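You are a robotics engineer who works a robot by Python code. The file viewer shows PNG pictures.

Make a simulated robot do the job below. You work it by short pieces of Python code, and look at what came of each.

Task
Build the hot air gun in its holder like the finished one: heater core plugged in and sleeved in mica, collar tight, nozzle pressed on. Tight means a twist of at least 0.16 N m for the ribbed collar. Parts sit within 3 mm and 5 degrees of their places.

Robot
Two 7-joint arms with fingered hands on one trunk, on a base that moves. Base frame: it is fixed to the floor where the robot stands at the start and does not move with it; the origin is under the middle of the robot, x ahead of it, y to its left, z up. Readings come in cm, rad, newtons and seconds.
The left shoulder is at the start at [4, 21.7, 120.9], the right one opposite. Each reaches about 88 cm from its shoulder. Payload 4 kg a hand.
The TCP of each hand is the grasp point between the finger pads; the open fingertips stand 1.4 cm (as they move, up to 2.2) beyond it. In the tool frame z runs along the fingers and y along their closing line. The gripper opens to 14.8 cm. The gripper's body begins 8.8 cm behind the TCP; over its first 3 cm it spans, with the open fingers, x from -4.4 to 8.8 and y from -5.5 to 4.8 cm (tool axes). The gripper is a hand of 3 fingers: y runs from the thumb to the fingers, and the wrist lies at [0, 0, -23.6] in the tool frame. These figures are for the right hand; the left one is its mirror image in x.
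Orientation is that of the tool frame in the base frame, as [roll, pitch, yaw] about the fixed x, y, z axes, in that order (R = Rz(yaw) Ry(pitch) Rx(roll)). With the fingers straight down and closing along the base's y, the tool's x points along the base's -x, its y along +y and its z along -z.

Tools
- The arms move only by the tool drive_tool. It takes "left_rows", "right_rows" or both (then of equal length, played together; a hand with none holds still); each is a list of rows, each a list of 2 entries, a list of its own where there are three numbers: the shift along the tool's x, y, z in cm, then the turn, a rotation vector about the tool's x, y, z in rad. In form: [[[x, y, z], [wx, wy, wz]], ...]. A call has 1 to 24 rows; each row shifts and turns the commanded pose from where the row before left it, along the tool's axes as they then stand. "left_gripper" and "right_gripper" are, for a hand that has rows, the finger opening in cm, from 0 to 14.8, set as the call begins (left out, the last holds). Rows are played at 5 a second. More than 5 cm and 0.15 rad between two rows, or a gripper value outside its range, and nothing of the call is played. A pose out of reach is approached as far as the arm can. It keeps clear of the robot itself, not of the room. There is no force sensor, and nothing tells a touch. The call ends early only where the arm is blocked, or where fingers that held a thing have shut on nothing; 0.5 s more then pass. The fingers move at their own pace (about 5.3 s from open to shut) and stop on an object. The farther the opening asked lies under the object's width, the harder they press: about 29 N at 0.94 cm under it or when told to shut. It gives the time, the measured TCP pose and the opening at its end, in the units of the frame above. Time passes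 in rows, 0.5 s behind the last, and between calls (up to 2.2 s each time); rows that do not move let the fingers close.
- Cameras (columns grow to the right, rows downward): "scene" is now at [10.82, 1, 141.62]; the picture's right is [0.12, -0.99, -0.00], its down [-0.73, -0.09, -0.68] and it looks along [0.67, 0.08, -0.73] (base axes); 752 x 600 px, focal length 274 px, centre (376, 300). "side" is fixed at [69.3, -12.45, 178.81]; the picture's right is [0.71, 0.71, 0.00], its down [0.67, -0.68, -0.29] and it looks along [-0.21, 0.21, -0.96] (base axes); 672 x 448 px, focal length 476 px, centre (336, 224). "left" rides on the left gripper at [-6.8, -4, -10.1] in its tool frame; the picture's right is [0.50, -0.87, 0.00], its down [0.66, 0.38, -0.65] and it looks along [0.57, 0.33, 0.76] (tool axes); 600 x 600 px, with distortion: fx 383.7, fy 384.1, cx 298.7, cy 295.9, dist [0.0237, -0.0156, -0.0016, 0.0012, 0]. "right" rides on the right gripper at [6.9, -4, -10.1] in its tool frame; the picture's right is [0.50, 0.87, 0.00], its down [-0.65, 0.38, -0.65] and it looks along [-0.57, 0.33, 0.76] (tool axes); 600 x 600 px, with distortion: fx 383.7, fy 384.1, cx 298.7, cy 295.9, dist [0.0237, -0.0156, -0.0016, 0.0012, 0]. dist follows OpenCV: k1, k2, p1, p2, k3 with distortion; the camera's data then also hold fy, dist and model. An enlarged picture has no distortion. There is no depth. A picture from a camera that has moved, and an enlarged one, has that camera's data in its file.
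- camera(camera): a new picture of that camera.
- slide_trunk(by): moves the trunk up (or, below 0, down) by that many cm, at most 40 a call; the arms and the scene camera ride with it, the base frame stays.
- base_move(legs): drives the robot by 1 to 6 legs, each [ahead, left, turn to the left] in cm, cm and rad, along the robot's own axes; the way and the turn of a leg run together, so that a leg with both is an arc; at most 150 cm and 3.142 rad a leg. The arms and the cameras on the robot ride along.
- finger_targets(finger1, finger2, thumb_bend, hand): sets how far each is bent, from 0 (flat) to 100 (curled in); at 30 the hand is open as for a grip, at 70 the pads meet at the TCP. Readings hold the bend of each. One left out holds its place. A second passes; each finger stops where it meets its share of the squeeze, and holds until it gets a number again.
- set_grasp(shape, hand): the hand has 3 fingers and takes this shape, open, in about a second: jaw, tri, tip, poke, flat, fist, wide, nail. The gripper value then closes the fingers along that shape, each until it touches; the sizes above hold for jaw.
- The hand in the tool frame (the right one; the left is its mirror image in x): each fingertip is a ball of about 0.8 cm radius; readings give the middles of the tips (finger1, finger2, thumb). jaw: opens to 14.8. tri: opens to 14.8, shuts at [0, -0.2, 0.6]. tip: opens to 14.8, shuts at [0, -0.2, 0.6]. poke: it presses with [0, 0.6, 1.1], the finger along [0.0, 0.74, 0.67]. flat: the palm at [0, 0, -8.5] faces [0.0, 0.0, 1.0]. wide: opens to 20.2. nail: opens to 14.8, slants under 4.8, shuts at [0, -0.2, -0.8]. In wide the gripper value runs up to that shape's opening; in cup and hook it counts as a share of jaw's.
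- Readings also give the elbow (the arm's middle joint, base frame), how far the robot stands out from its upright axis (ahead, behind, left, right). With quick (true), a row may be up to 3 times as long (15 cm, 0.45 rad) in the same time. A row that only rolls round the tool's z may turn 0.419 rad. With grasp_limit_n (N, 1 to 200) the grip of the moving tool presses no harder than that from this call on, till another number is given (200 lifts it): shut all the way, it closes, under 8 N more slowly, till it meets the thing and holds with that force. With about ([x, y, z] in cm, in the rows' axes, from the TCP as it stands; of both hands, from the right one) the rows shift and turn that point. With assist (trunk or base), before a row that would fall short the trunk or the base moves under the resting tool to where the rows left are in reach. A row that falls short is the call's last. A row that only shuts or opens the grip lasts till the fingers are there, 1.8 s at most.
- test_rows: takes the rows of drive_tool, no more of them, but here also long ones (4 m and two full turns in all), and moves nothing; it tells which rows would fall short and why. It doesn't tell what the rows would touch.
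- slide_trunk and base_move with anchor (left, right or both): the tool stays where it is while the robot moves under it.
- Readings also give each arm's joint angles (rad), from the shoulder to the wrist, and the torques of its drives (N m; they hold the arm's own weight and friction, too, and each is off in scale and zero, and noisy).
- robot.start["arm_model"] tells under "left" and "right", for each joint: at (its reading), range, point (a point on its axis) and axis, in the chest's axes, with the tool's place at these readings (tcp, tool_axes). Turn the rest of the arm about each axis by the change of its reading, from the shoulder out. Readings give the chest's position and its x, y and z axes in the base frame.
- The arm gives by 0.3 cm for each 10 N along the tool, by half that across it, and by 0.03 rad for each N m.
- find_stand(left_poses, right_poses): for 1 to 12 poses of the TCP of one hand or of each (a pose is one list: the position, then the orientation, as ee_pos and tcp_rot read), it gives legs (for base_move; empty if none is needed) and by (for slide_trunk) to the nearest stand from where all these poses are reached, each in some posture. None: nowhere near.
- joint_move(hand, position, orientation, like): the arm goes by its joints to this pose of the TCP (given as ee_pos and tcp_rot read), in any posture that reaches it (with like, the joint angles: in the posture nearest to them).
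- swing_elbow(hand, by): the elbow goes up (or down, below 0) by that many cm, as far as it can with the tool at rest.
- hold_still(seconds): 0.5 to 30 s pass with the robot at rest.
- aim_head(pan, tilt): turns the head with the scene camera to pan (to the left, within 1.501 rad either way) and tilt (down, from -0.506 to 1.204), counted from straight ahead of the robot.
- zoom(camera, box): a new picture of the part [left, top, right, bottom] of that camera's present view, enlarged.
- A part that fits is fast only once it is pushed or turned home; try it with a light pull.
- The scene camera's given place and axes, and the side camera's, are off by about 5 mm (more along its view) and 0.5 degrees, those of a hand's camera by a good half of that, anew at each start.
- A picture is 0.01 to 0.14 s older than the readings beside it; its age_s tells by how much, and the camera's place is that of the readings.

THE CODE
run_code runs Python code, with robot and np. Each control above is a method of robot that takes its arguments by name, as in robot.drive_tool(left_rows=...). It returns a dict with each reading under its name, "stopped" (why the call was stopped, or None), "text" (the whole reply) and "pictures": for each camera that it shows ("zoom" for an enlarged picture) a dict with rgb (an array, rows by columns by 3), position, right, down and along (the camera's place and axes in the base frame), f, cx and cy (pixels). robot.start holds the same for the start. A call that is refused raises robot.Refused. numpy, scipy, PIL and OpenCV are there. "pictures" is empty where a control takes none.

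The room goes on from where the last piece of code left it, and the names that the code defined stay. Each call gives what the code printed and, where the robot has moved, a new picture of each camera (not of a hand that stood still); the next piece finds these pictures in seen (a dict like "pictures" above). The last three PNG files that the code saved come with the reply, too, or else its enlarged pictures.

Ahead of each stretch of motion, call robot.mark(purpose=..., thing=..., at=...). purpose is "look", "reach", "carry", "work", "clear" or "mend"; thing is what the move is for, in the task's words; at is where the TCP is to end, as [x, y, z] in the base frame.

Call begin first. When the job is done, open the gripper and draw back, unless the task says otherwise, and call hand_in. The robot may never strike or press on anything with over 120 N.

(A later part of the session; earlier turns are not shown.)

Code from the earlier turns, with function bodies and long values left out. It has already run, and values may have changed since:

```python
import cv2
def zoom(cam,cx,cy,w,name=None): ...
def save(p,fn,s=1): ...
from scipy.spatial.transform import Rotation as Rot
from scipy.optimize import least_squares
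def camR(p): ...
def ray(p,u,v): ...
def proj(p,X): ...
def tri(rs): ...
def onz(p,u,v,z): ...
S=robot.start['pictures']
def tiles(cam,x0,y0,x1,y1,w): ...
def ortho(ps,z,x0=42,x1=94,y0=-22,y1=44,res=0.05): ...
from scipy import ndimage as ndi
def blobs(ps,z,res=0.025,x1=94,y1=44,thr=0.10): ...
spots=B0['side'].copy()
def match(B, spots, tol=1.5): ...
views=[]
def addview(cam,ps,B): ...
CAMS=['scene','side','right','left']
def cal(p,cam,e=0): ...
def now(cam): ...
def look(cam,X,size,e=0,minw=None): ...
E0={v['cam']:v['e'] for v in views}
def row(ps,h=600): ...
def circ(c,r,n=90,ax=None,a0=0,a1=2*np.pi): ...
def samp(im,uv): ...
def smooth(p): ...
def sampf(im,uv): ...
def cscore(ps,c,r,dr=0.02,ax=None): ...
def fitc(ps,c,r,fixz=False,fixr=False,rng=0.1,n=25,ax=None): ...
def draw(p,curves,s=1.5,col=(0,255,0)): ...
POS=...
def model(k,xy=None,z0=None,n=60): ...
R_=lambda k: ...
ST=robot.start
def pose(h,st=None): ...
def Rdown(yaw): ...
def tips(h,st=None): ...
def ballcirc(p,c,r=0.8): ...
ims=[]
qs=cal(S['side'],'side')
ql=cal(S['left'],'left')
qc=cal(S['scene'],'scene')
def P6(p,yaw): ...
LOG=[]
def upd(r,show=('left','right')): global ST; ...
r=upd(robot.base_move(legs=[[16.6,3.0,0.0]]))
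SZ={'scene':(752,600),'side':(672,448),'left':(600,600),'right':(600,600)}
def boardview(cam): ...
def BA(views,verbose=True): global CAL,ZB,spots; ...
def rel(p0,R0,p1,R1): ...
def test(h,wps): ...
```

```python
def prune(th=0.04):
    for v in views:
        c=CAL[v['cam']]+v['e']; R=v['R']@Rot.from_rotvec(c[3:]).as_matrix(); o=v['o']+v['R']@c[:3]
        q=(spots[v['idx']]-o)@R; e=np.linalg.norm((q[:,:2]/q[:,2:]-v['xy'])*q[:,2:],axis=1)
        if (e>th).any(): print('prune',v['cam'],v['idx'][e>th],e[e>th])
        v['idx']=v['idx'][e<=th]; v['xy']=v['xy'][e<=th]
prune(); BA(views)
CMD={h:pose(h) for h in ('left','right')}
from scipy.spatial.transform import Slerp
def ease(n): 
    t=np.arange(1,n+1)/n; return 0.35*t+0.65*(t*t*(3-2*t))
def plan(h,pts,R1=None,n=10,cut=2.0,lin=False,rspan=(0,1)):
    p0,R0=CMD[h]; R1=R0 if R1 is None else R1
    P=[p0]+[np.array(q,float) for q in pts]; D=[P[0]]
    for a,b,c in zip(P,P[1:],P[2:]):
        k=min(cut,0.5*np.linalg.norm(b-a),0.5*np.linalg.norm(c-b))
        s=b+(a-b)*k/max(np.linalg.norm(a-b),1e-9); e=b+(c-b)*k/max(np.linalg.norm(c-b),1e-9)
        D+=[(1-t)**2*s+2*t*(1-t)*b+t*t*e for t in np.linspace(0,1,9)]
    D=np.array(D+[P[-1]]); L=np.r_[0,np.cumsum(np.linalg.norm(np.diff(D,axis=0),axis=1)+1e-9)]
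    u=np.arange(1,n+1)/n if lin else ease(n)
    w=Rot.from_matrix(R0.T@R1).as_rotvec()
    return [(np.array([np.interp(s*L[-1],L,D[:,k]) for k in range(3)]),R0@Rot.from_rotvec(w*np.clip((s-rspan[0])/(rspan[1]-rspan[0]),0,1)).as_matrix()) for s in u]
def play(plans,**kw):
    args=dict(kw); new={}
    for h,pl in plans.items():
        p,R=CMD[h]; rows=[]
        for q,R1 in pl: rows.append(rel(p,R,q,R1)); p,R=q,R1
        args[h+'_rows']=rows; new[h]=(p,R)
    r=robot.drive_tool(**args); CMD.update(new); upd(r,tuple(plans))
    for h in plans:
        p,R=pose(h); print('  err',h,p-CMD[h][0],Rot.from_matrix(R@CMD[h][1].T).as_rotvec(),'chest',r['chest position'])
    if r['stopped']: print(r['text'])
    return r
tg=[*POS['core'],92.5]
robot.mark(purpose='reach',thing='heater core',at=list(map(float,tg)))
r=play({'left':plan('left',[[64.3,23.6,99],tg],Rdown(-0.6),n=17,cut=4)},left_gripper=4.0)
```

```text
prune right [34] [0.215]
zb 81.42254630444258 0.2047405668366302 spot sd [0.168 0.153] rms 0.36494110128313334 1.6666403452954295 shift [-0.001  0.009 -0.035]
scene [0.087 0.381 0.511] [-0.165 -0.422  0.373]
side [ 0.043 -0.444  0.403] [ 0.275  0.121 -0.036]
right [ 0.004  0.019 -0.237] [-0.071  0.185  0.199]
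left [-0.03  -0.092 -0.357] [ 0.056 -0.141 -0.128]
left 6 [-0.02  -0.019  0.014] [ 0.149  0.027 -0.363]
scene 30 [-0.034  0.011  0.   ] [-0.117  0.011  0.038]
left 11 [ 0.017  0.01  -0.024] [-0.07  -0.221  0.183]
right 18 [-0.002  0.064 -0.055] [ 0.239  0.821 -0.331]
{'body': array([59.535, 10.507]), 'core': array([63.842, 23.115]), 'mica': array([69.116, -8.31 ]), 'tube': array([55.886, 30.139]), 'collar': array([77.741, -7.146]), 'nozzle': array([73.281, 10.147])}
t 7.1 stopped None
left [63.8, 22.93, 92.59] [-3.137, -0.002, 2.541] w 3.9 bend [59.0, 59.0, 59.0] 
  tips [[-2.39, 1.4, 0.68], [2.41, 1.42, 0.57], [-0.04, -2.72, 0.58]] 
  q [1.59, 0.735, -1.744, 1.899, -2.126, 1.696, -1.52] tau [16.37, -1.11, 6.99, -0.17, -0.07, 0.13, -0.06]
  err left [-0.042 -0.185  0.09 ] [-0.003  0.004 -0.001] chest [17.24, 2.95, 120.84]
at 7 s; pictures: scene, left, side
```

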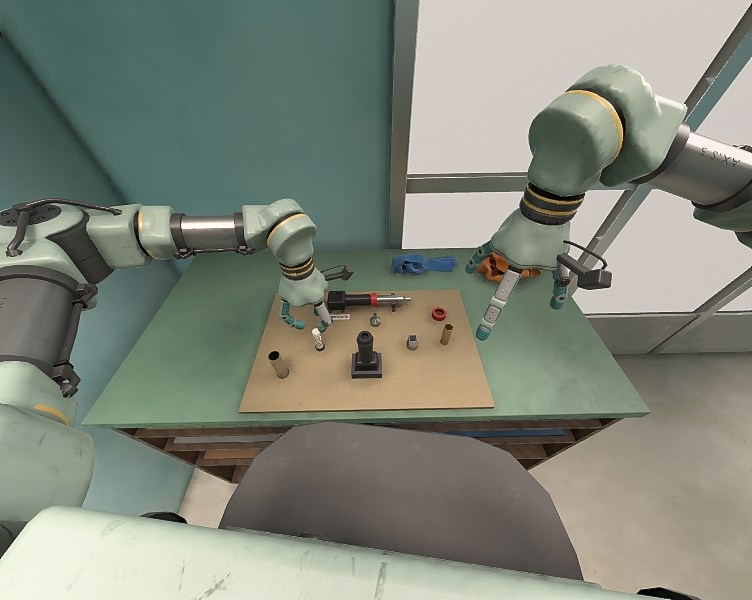

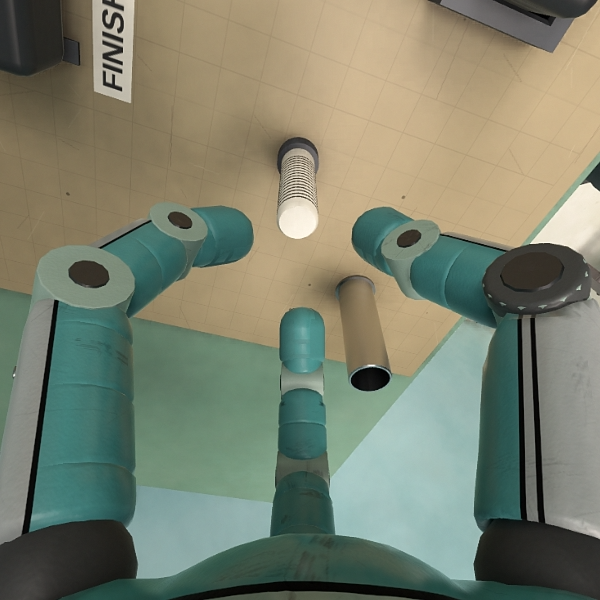

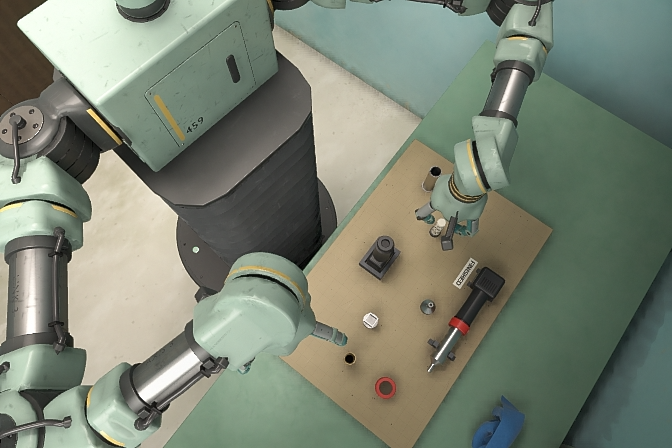

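```python
E={'side':0}
def addviews(cams,ba=True):
    for cam in cams:
        v=boardview(cam)
        if v is not None and len(v['idx']): views.append(v)
        else: print('no specks',cam); E[cam]=np.zeros(6)
    BA(views,False); prune(); BA(views)
    for v in views:
        if v.get('t')==ST['clock']: E[v['cam']]=v['e']
addviews(['scene','left'])
p,R=pose('left')
q1=look('scene',p+[0,0,-1],16,E['scene']); q2=look('left',p+[0,0,-2.5],9,E['left']); q3=look('side',p+[0,0,-1],12)
save(row([draw(q,[ballcirc(q,t) for t in tips('left')]+model('core',n=30),1.3) for q in (q1,q2)],780),'a.png')
save(draw(q3,[ballcirc(q3,t) for t in tips('left')]),'b.png')
```

```text
zb 81.36745828457622 0.1912626234649574 spot sd [0.12  0.114] rms 0.41722046181032346 2.0242219529998438 shift [-0.  0. -0.]
scene [0.021 0.485 0.405] [-0.173 -0.429  0.361]
side [ 0.014 -0.572  0.395] [ 0.261  0.109 -0.046]
right [ 0.089 -0.059 -0.282] [-0.074  0.186  0.186]
left [-0.065  0.004 -0.259] [ 0.081 -0.125 -0.154]
left 11 [ 0.028  0.001 -0.022] [-0.265 -0.17   0.578]
right 18 [ 0.002  0.066 -0.053] [ 0.24   0.788 -0.379]
scene 30 [-0.012 -0.009 -0.026] [-0.462 -0.021 -0.049]
left 4 [-0.037  0.016 -0.006] [ 0.35  -0.137 -0.88 ]
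{'body': array([59.424, 10.563]), 'core': array([63.733, 23.183]), 'mica': array([69.018, -8.268]), 'tube': array([55.767, 30.212]), 'collar': array([77.652, -7.101]), 'nozzle': array([73.184, 10.206])}
at 7 s; pictures: a.png, b.png
```

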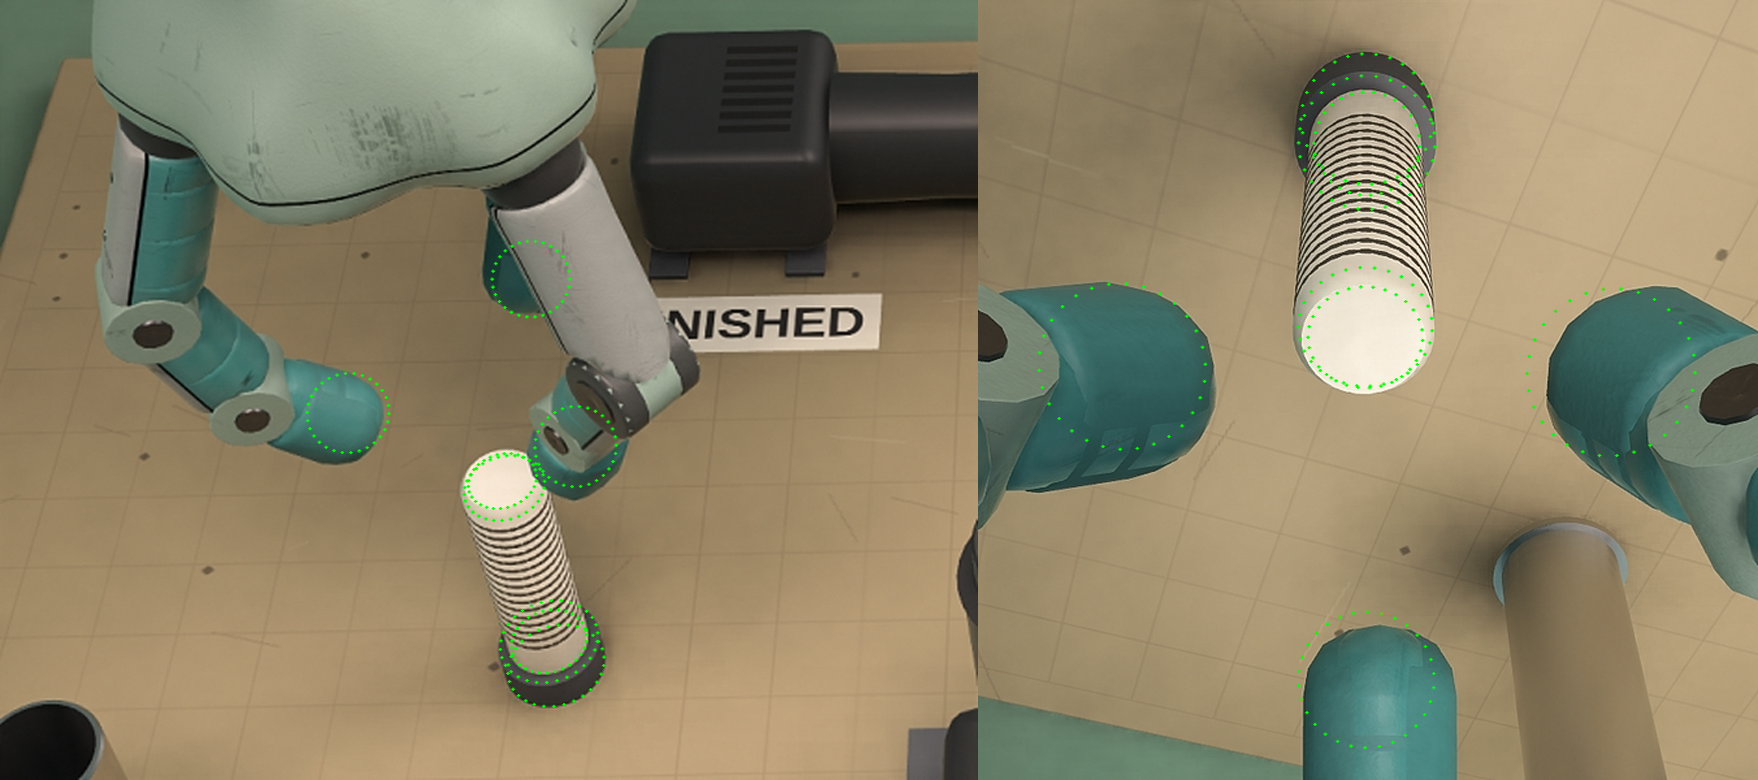

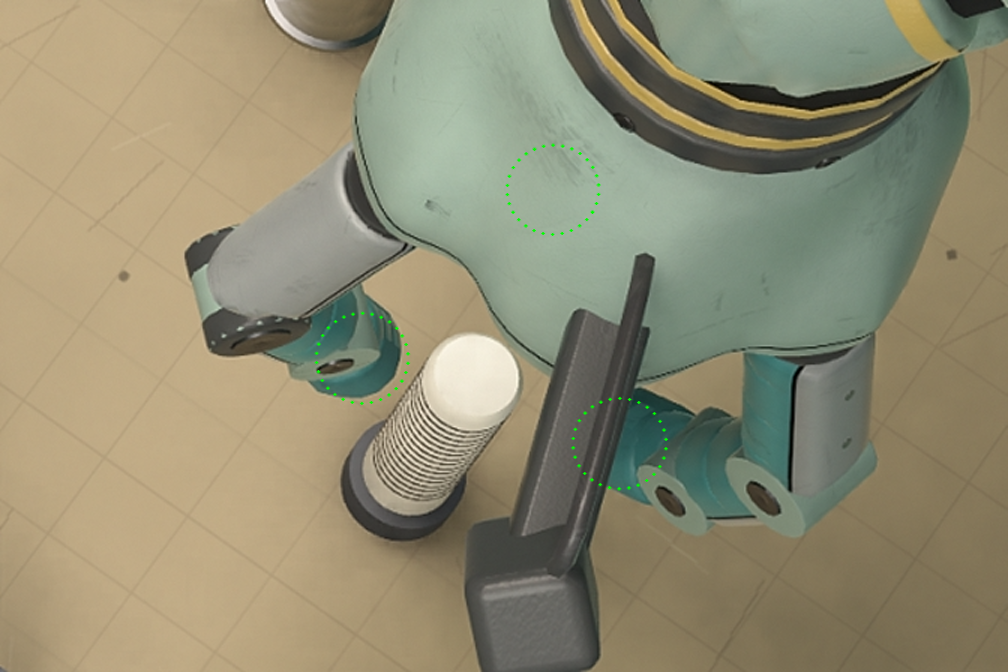

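```python
def darkc(p,u,v,rad):
    g=cv2.GaussianBlur(p['rgb'].astype(np.float32)[...,1],(0,0),0.8); u0,v0=int(round(u)),int(round(v))
    w=g[v0-rad:v0+rad+1,u0-rad:u0+rad+1]; th=(np.median(w[rad-1:rad+2,rad-1:rad+2])+np.percentile(w,85))/2
    lab,n=ndi.label(w<th); m=ndi.binary_fill_holes(lab==lab[rad,rad]); c=ndi.center_of_mass(m)
    return u0-rad+c[1],v0-rad+c[0]
ql=cal(now('left'),'left',E['left'])
FD={'left':[np.radians(150),np.radians(30),np.radians(-90)],'right':[np.radians(30),np.radians(150),np.radians(-90)]}
obs=[(q1,252/1.3,420/1.3,1,0),(q1,152/1.3,334/1.3,1,1),(q1,556/1.3,440/1.3,2,0),(q3,338/1.5,366/1.5,2,0),(q3,669/1.5,501/1.5,0,0),(q3,762/1.5,497/1.5,0,1),(ql,179.5,219,0,0),(ql,88,273,0,1),(ql,408,238,2,0)]
def handfit(h,obs):
    p,R=pose(h)
    def res(x):
        out=[]
        for q,u,v,f,j in obs:
            a=FD[h][f]; er=np.array([np.cos(a),np.sin(a),0]); et=np.array([-np.sin(a),np.cos(a),0])
            s=np.sign(et@(R.T@(q['position']-p))); A,B,C=x[2+3*j:5+3*j]
            X=p+[x[0],x[1],0]+R@(A*er+s*B*et+[0,0,C]); o,d=ray(q,u,v); out.append(np.cross(X-o,d))
        return np.concatenate(out)
    s=least_squares(res,[0,0,4,1,0,6,1,-3]); return s.x,np.linalg.norm(s.fun.reshape(-1,3),axis=1)
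print(handfit('left',obs))
q1=look('scene',[*POS['core'],ZB+4],10,E['scene'])
for r0 in (0.72,0.74): print(fitc([q1,q2,q3],[*POS['core'],ZB+7.15],r0))
print(POS['core'],ZB)
```

```text
(array([ 0.008,  0.276,  4.097,  0.991, -1.373,  5.302,  1.119, -4.282]), array([0.264, 0.026, 0.256, 0.242, 0.187, 0.041, 0.256, 0.019, 0.214]))
(array([63.742, 23.206, 88.541,  0.783]), np.float64(1.231))
(array([63.742, 23.207, 88.541,  0.783]), np.float64(1.231))
[63.733 23.183] 81.36745828457622
at 7 s; pictures: 146_zoom.png
```

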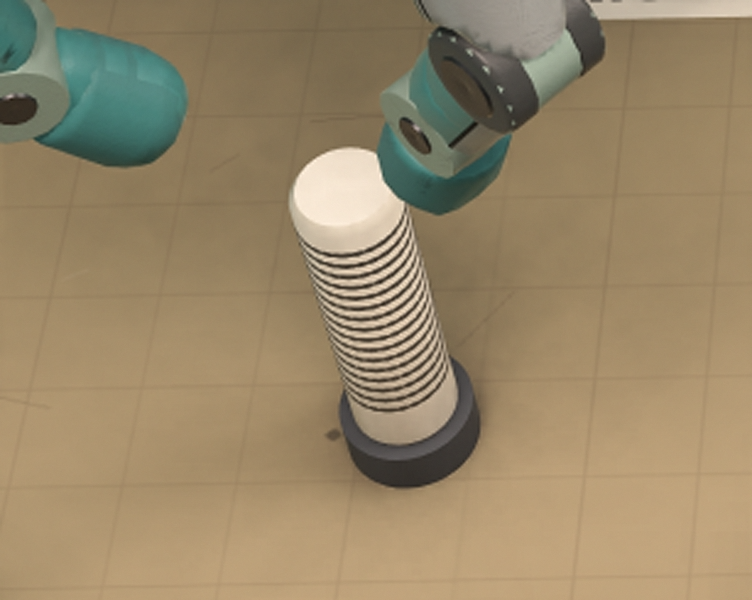

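```python
def handfit(h,obs):
    p,R=pose(h)
    x0=np.array([0,0,4,1,-1.4,5.3,1,-4.3,4,1,-1.4])
    def res(x):
        out=[]
        for q,u,v,f,j in obs:
            if f==2: j=2
            a=FD[h][f]; er=np.array([np.cos(a),np.sin(a),0]); et=np.array([-np.sin(a),np.cos(a),0])
            s=np.sign(et@(R.T@(q['position']-p))); A,B,C=x[2+3*j:5+3*j]
            X=p+[x[0],x[1],0]+R@(A*er+s*B*et+[0,0,C]); o,d=ray(q,u,v); out.append(np.cross(X-o,d))
        return np.concatenate(out)
    s=least_squares(res,x0); return s.x,np.linalg.norm(s.fun.reshape(-1,3),axis=1),0.02*np.sqrt(np.diag(np.linalg.pinv(s.jac.T@s.jac)))[:2]
print(handfit('left',obs))
```

```text
(array([ 6.927, 10.375, -1.917, 11.645, -0.997, -0.819, 11.721, -4.226, 16.24 ,  0.818, -1.445]), array([0.005, 0.026, 0.03 , 0.041, 0.022, 0.042, 0.017, 0.019, 0.03 ]), array([55078.154, 80405.22 ]))
at 7 s; pictures: none, as the robot has not moved
```

```python
tg=CMD['left'][0]+[0.13,0.17,0]; tg[2]=87.3
robot.mark(purpose='reach',thing='heater core',at=list(map(float,tg)))
r=play({'left':plan('left',[tg],n=5)},left_gripper=2.6)
def quick(cams):
    # pose of each camera from the board's specks, mounts held fixed
    for cam in cams:
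        v=boardview(cam)
        if v is None: E[cam]=np.zeros(6); print('no specks',cam); continue
        def res(e):
            c=CAL[cam]+e; R=v['R']@Rot.from_rotvec(c[3:]).as_matrix(); o=v['o']+v['R']@c[:3]; q=(spots[v['idx']]-o)@R
            return np.r_[((q[:,:2]/q[:,2:]-v['xy'])*q[:,2:]/0.006).ravel(),e/np.array([.08]*3+[.0015]*3)]
        s=least_squares(res,np.zeros(6),loss='soft_l1',f_scale=2.5,x_scale='jac'); v['e']=E[cam]=s.x; views.append(v)
        print(cam,len(v['idx']),s.x[:3],s.x[3:]*1000,'max',np.abs(s.fun).max().round(1))
quick(['scene','left'])
p,R=pose('left')
q1=look('scene',p+[0,0,-1],10,E['scene']); q2=look('left',p+[0,0,-1.5],7,E['left'])
save(row([draw(q,[ballcirc(q,t) for t in tips('left')]+model('core',n=30),1.3) for q in (q1,q2)],780),'a.png')
```

```text
t 8.6 stopped None
left [63.89, 23.23, 87.46] [-3.139, -0.003, 2.544] w 2.59 bend [63.0, 63.0, 63.0] 
  tips [[-1.8, 1.15, 0.62], [1.82, 1.14, 0.64], [-0.04, -2.06, 0.58]] 
  q [1.489, 0.724, -1.768, 1.855, -2.182, 1.607, -1.496] tau [15.97, 0.59, 6.32, 0.03, -0.19, 0.02, -0.14]
  err left [-0.082 -0.055  0.16 ] [-0.     0.004  0.002] chest [17.25, 2.95, 120.84]
scene 29 [-0.038  0.08  -0.037] [0.775 0.152 0.131] max 2.0
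left 5 [ 0.07  -0.058 -0.032] [-0.069 -0.2   -1.699] max 1.1
at 9 s; pictures: scene, left, side, a.png
```

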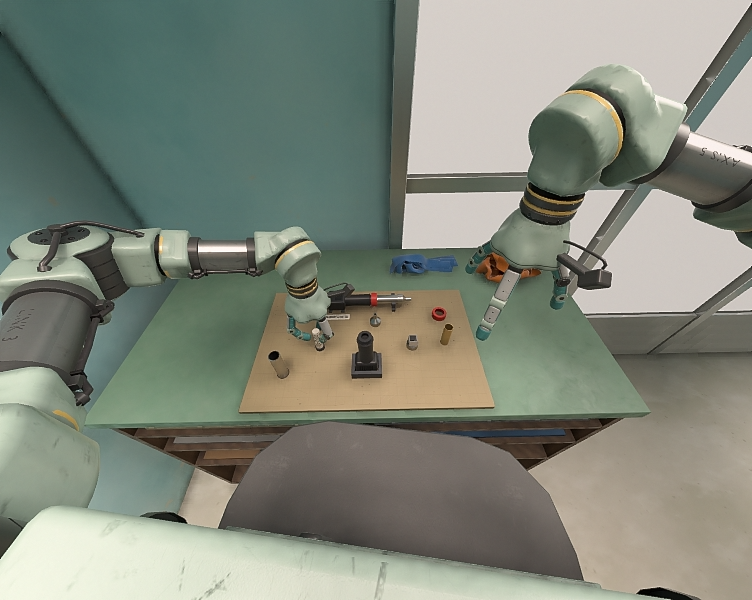

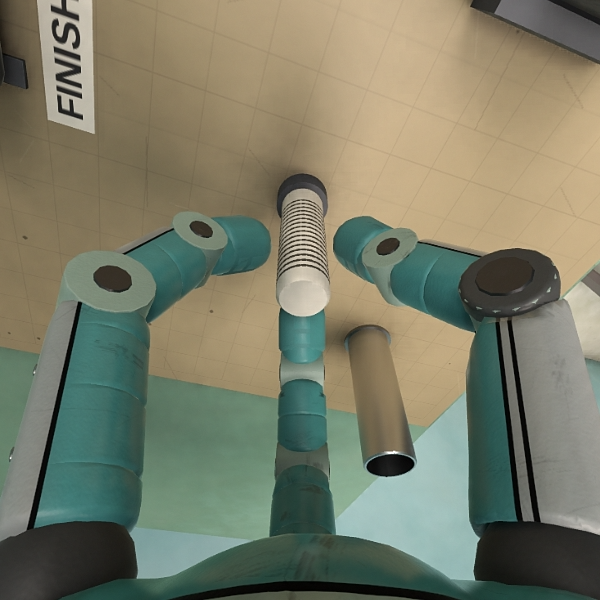

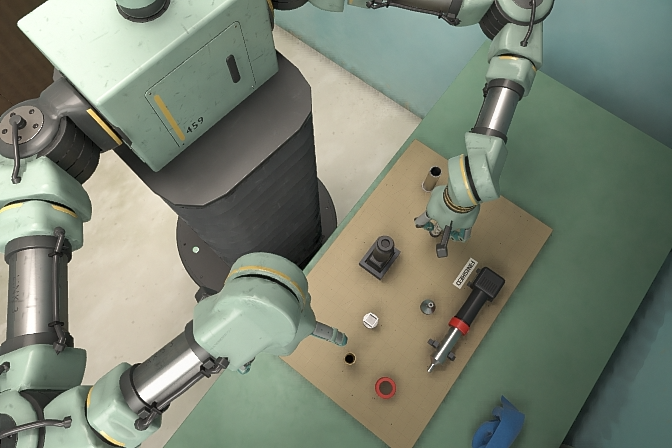

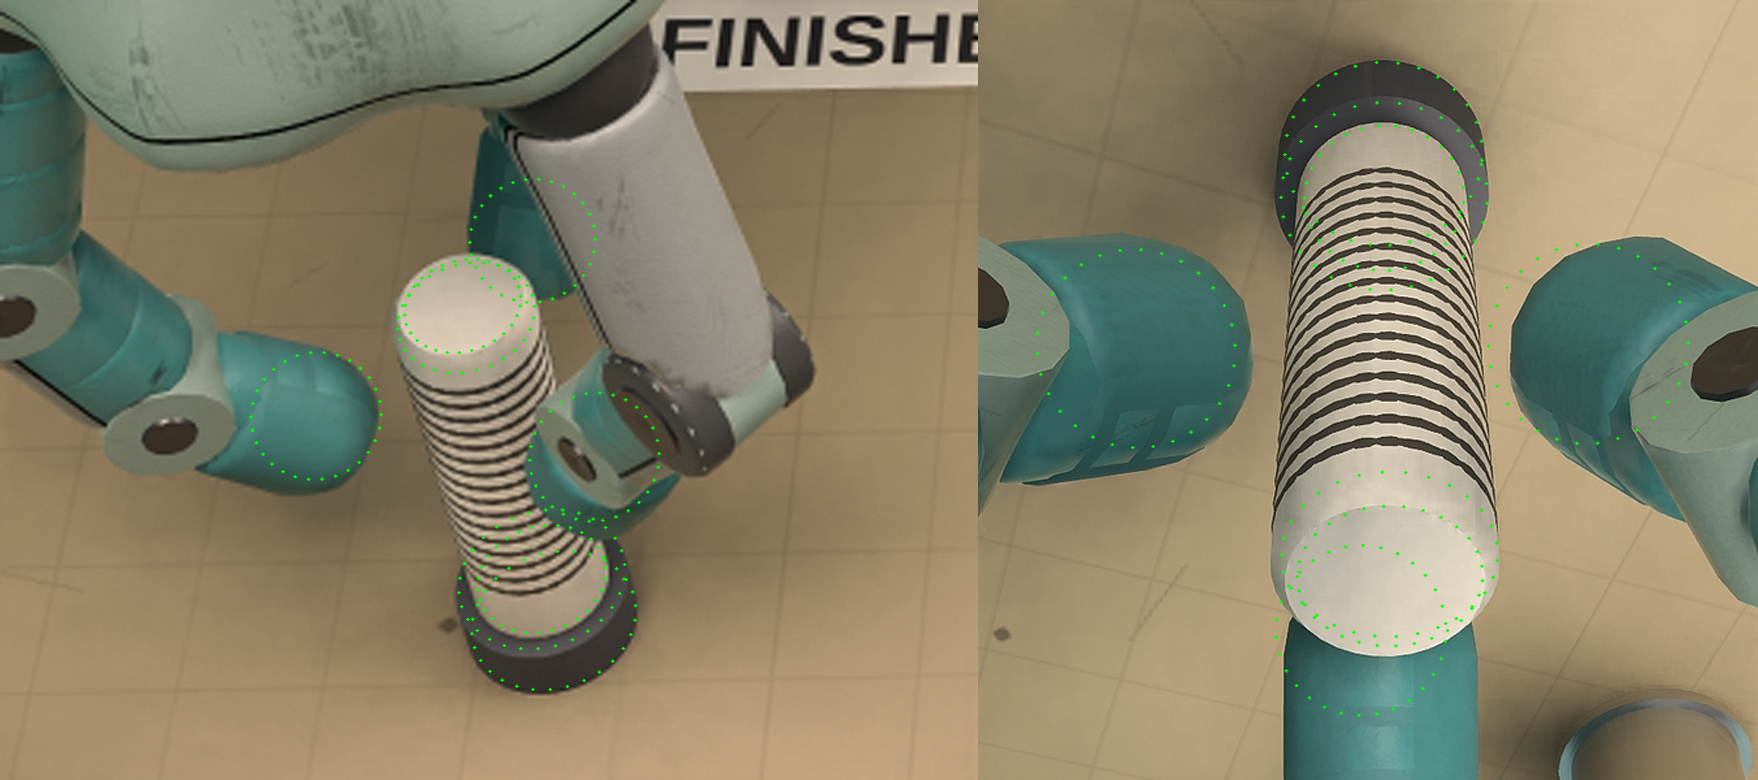

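```python
def grip(h,w,**kw): return play({h:[CMD[h]]},**{h+'_gripper':w},**kw)
pre=(q1,q2)
r=grip('left',0.0,grasp_limit_n=25)
quick(['scene','left'])
p,R=pose('left')
q1=look('scene',p+[0,0,-1],10,E['scene']); q2=look('left',p+[0,0,-1.5],7,E['left'])
save(row([draw(q,model('core',n=30),1.3) for q in (q1,q2)],780),'a.png')
```

```text
t 9.9 stopped None
left [63.89, 23.12, 87.41] [-3.139, -0.003, 2.544] w 1.46 bend [68.0, 67.0, 66.0] 
  tips [[-1.25, 0.65, 0.43], [1.22, 0.78, 0.49], [-0.03, -1.23, 0.48]] 
  q [1.489, 0.724, -1.768, 1.855, -2.183, 1.606, -1.496] tau [16.66, 0.21, 6.61, 0.55, -0.08, 0.05, -0.15]
  err left [-0.082 -0.165  0.11 ] [-0.     0.004  0.002] chest [17.25, 2.95, 120.84]
scene 29 [-0.035  0.075 -0.032] [0.718 0.184 0.139] max 2.2
left 6 [-0.083  0.003 -0.012] [ 0.641 -0.724 -1.906] max 1.3
at 10 s; pictures: scene, left, side, a.png
```

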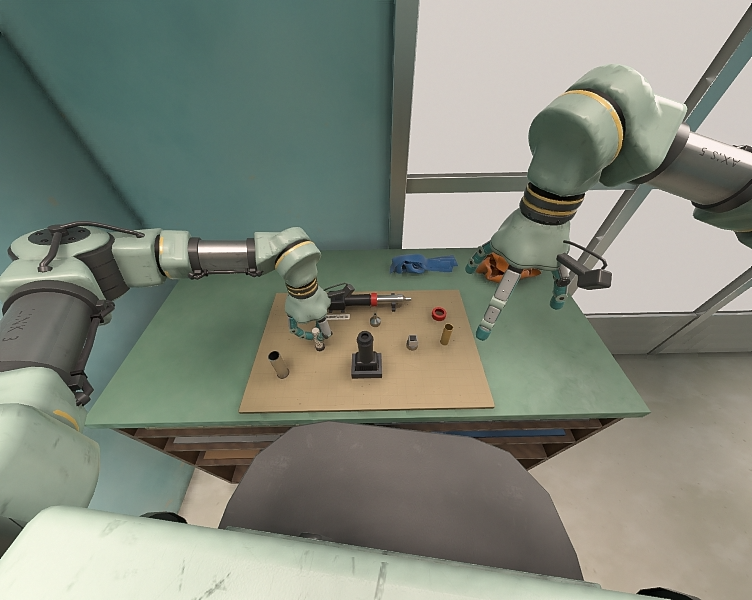

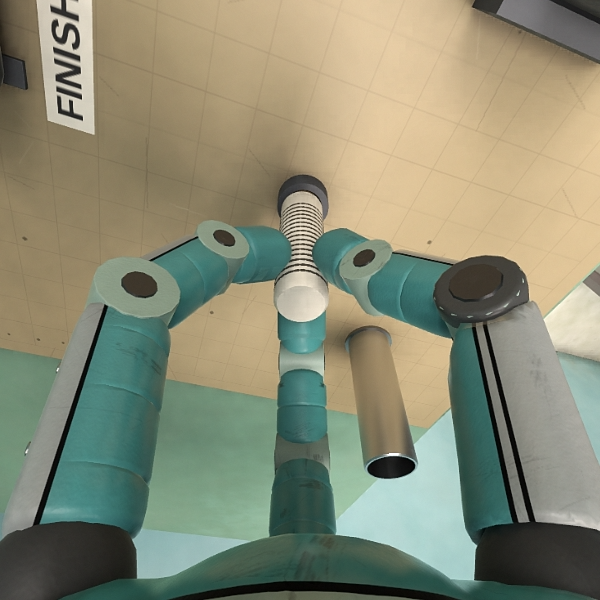

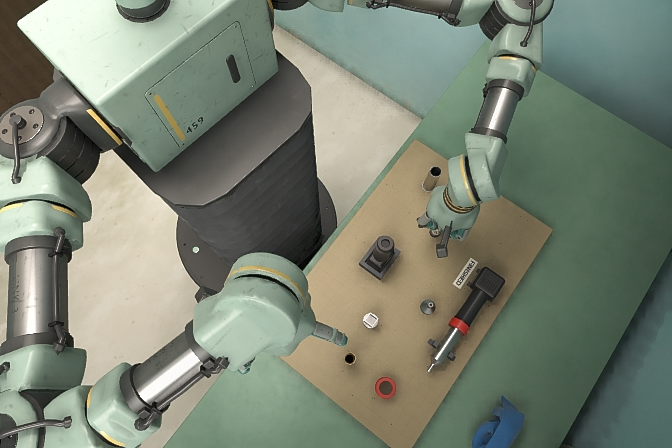

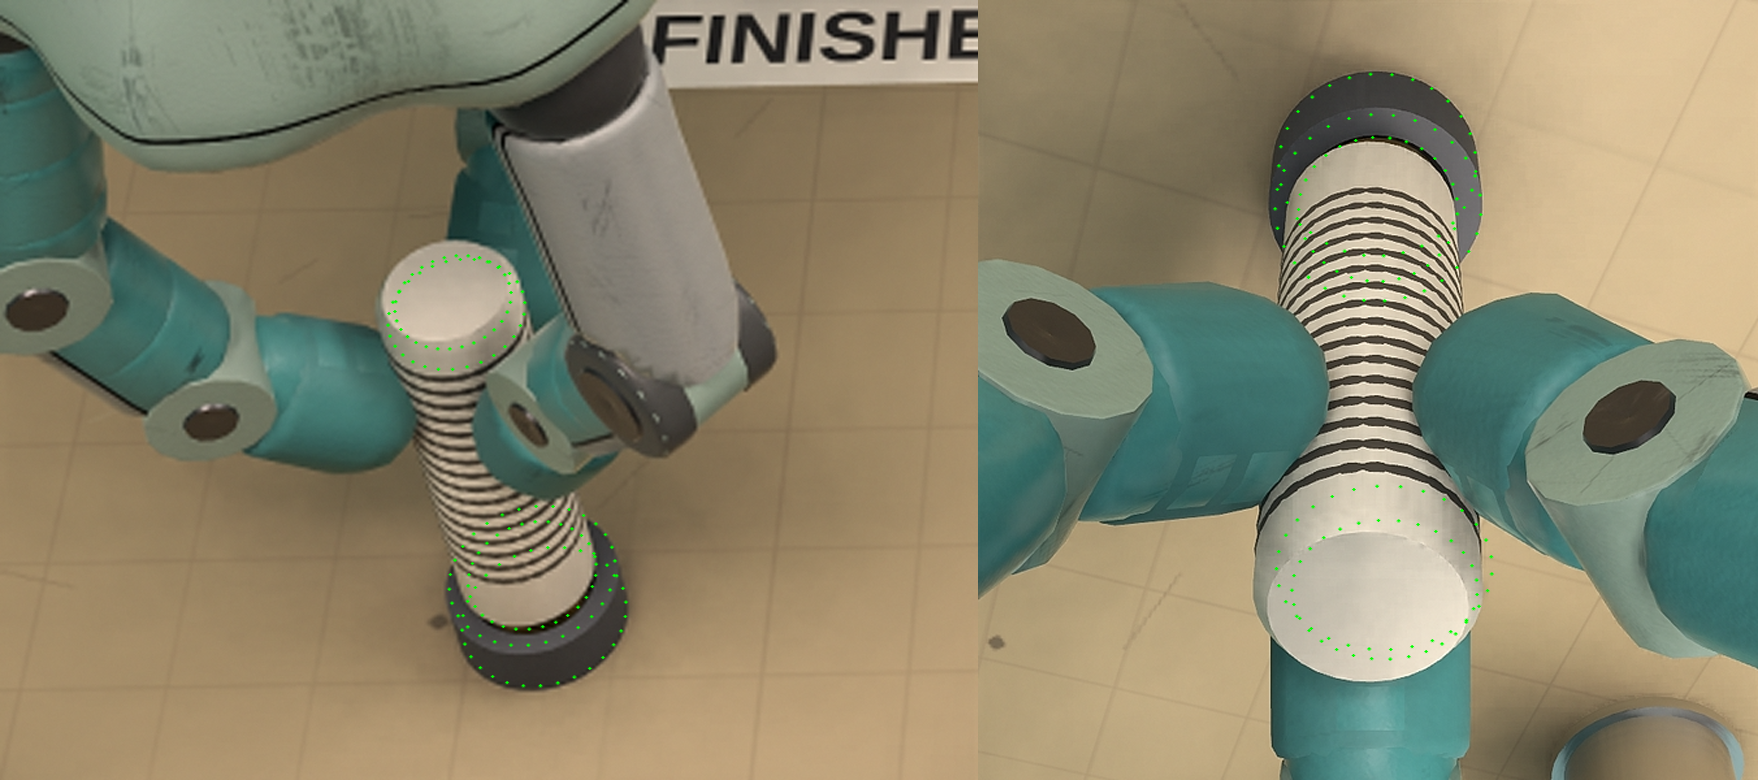

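```python
c0=CMD['left'][0].copy(); d=POS['body']-POS['core']
tg=np.array([c0[0]+d[0],c0[1]+d[1],101.4])
robot.mark(purpose='carry',thing='heater core',at=list(map(float,tg)))
r=play({'left':plan('left',[[c0[0],c0[1],102.5],[tg[0],tg[1],102.5],tg],n=18,cut=6)})
quick(['scene','left'])
p,R=pose('left')
q1=look('scene',p+[0,0,-3.5],9,E['scene']); q2=look('left',p+[0,0,-2.5],8,E['left']); q3=look('side',p+[0,0,-3.5],8)
save(row([q1,q2],780),'a.png'); save(q3,'b.png',1.5)
```

```text
t 14.0 stopped None
left [59.5, 10.46, 101.49] [-3.14, -0.003, 2.544] w 1.46 bend [68.0, 67.0, 66.0] 
  tips [[-1.25, 0.65, 0.43], [1.36, 0.67, 0.51], [-0.03, -1.23, 0.48]] 
  q [1.717, 0.457, -1.611, 1.969, -2.039, 1.871, -1.258] tau [17.02, -0.6, 6.13, -0.08, -0.16, 0.11, -0.06]
  err left [-0.164 -0.205  0.09 ] [0.    0.003 0.002] chest [17.32, 2.92, 120.9]
scene 28 [-0.034  0.017 -0.04 ] [-0.092  0.263 -0.177] max 2.0
left 14 [0.018 0.102 0.007] [-0.586 -2.097 -1.427] max 1.4
at 14 s; pictures: scene, left, side, a.png, b.png
```

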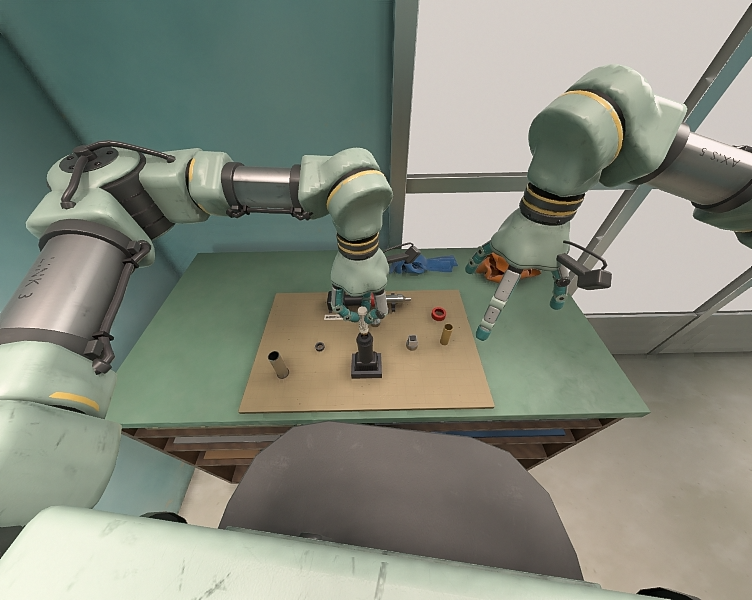

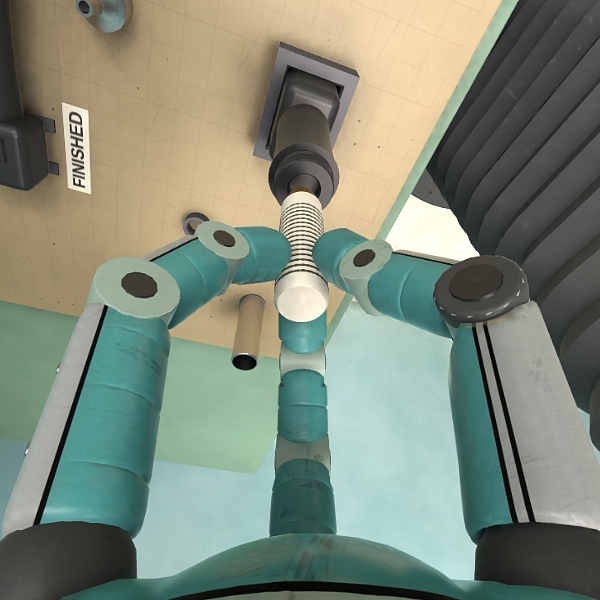

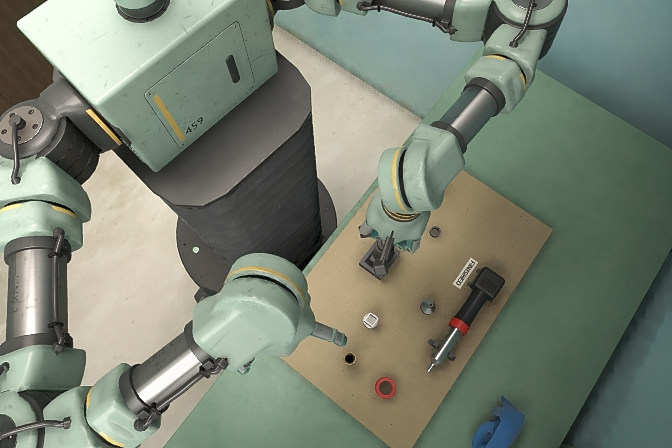

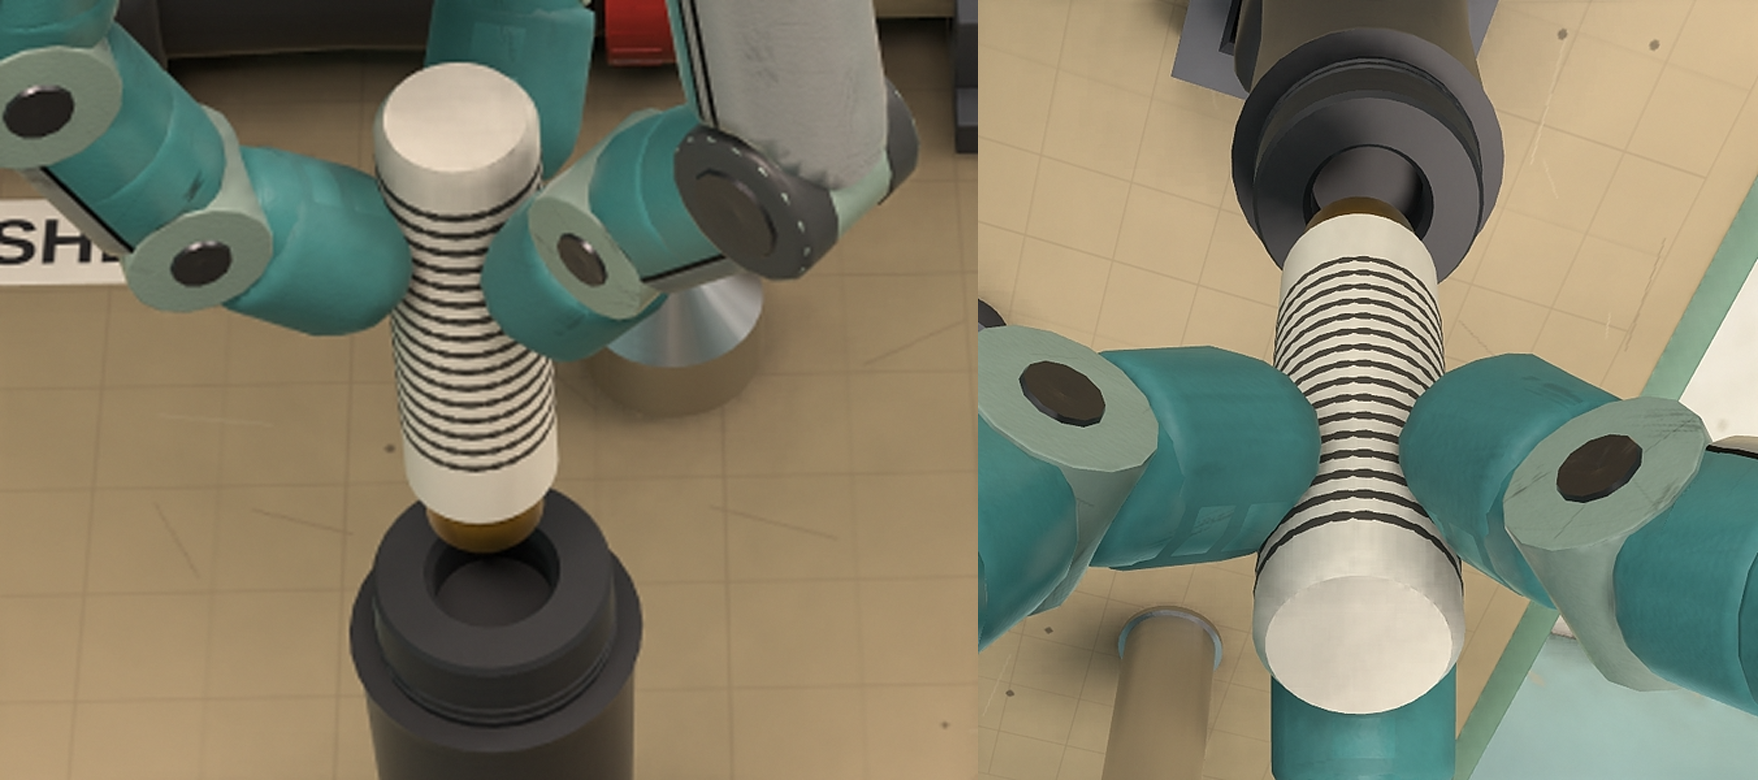

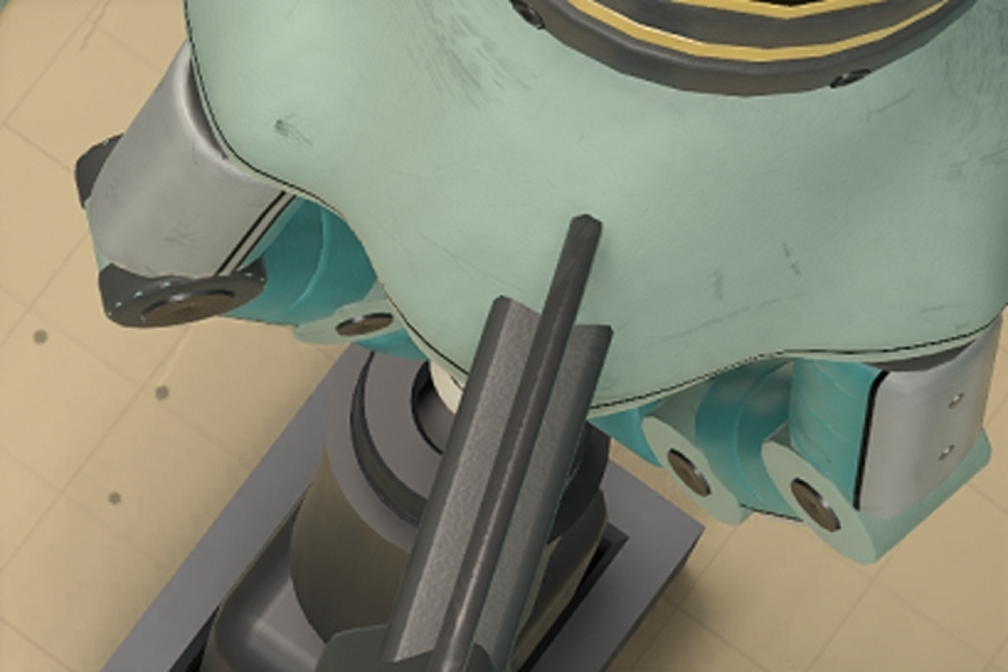

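```python
def featpts(p,x,f,n=40):
    c=x[:3]; ax=np.array([x[3],x[4],1.]); ax/=np.linalg.norm(ax)
    w=p['position']-c; u=w-ax*(w@ax); D=np.linalg.norm(u); u/=D; v=np.cross(ax,u)
    if f[0]=='s':
        _,h0,h1,r=f[:4]; a=np.arccos(r/D); hs=np.linspace(h0,h1,n//2)
        X=np.vstack([c+hs[:,None]*ax+r*(np.cos(a)*u+s*np.sin(a)*v) for s in (1,-1)]); T=np.tile(ax,(len(X),1))
    else:
        kind,h,r=f[:3]
        t={'all':np.linspace(-np.pi,np.pi,n,endpoint=False),'near':np.linspace(-1.3,1.3,n),'far':np.pi+np.linspace(-1.3,1.3,n),'most':np.linspace(-2,2,n)}[kind]
        X=c+h*ax+r*(np.cos(t)[:,None]*u+np.sin(t)[:,None]*v); T=-np.sin(t)[:,None]*u+np.cos(t)[:,None]*v
    return X,T
def teal(p):
    if 'teal' not in p:
        a=cv2.GaussianBlur(p['rgb'].astype(np.float32),(0,0),1)
        p['teal']=ndi.binary_dilation(ndi.binary_opening((a[...,1]>a[...,0]*1.25+4)&(a[...,2]>a[...,0]*1.15),iterations=3),iterations=5)
    return p['teal']
def fitrev(ps,x0,feats,wins=(0.2,0.1,0.05,0.03),tilt=True,freer=(),freeh=(),mask=True,fixz=False,verbose=True):
    x=np.r_[np.array(x0,float),np.zeros(5-len(x0))]; feats=[list(f) for f in feats]
    def unpack(y):
        fs=[list(f) for f in feats]; k=5
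        for i in freer: fs[i][3 if fs[i][0]=='s' else 2]+=y[k]; k+=1
        for i in freeh: fs[i][1]+=y[k]; k+=1
        return y[:5],fs
    y=np.r_[x,np.zeros(len(freer)+len(freeh))]; y0=y.copy()
    for win in wins:
        x,fs=unpack(y); ob=[]
        for p in ps:
            sc=p['f']/((x[:3]-p['position'])@p['along']); H,W=p['rgb'].shape[:2]
            for i,f in enumerate(fs):
                X,T=featpts(p,x,f); uv=proj(p,X); t=proj(p,X+0.01*T)-uv; t/=np.linalg.norm(t,axis=1)[:,None]; nr=t[:,::-1]*[1,-1]
                wp=max(2.5,win*sc); s=np.arange(-wp,wp+.1,0.5); Q=uv[:,None]+s[None,:,None]*nr[:,None]
                g=np.linalg.norm(sum(sampf(smooth(p),Q+nr[:,None]+k*t[:,None])-sampf(smooth(p),Q-nr[:,None]+k*t[:,None]) for k in(-2,0,2)),axis=-1)/3
                pk=np.zeros_like(g,bool); pk[:,1:-1]=(g[:,1:-1]>=g[:,2:])&(g[:,1:-1]>=g[:,:-2])
                gw=g*pk*np.exp(-0.5*(s/(0.7*wp))**2); j=gw.argmax(1); ar=np.arange(len(j))
                ok=(gw[ar,j]>0.08)&(uv[:,0]>3)&(uv[:,0]<W-4)&(uv[:,1]>3)&(uv[:,1]<H-4)
                e=Q[ar,j]
                if mask: ok&=~teal(p)[np.clip(e[:,1].astype(int),0,H-1),np.clip(e[:,0].astype(int),0,W-1)]
                ob.append((p,i,ok,e,nr,sc))
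        def res(y):
            x,fs=unpack(y); r=[(((proj(p,featpts(p,x,fs[i])[0])-e)*nr).sum(1)/sc)[ok]/0.01 for p,i,ok,e,nr,sc in ob]
            r.append((y-y0)/np.r_[1,1,1e-4 if fixz else 1,[0.2 if tilt else 1e-5]*2,[0.2]*(len(y)-5)])
            return np.concatenate(r)
        so=least_squares(res,y,loss='cauchy',f_scale=max(1,win*20),x_scale='jac'); y=so.x
    x,fs=unpack(y)
    if verbose: print('fit',x[:3],'tilt deg',np.degrees(x[3:]),'inl',int((np.abs(so.fun)<1.5).sum()),'/',len(so.fun),[[round(float(a),3) if not isinstance(a,str) else a for a in f] for f in fs] if (freer or freeh) else '')
    return x,fs
def show(ps,fits,fn='a.png',s=1.3,h=780):
    save(row([draw(p,[featpts(p,x,f,30)[0] for x,fs in fits for f in fs],s) for p in ps],h),fn)
FB=[('most',0,1.45),('most',0,0.82),('most',-1.23,1.78)]
fb=fitrev([q1,q2],[*POS['body'],ZB+13.1],FB,wins=(0.1,0.05,0.03),tilt=False,freer=(0,1,2),freeh=(2,))
FC=[('all',0,0.75),('s',-6.1,-0.5,0.87),('near',-6.2,0.87),('near',-7.0,0.62)]
fc=fitrev([q1,q2],[*POS['body'],ZB+7.25+14.08],FC,freer=(0,1,2),freeh=(2,3))
show([q1,q2],[fb,fc])
```

```text
fit [59.411 10.565 94.516] tilt deg [ 0. -0.] inl 230 / 244 [['most', 0.0, 1.395], ['most', 0.0, 0.823], ['most', -1.204, 1.794]]
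fit [ 59.539  10.643 102.776] tilt deg [0.124 0.248] inl 218 / 256 [['all', 0.0, 0.78], ['s', -6.1, -0.5, 0.783], ['near', -6.219, 0.892], ['near', -7.208, 0.62]]
at 14 s; pictures: a.png
```

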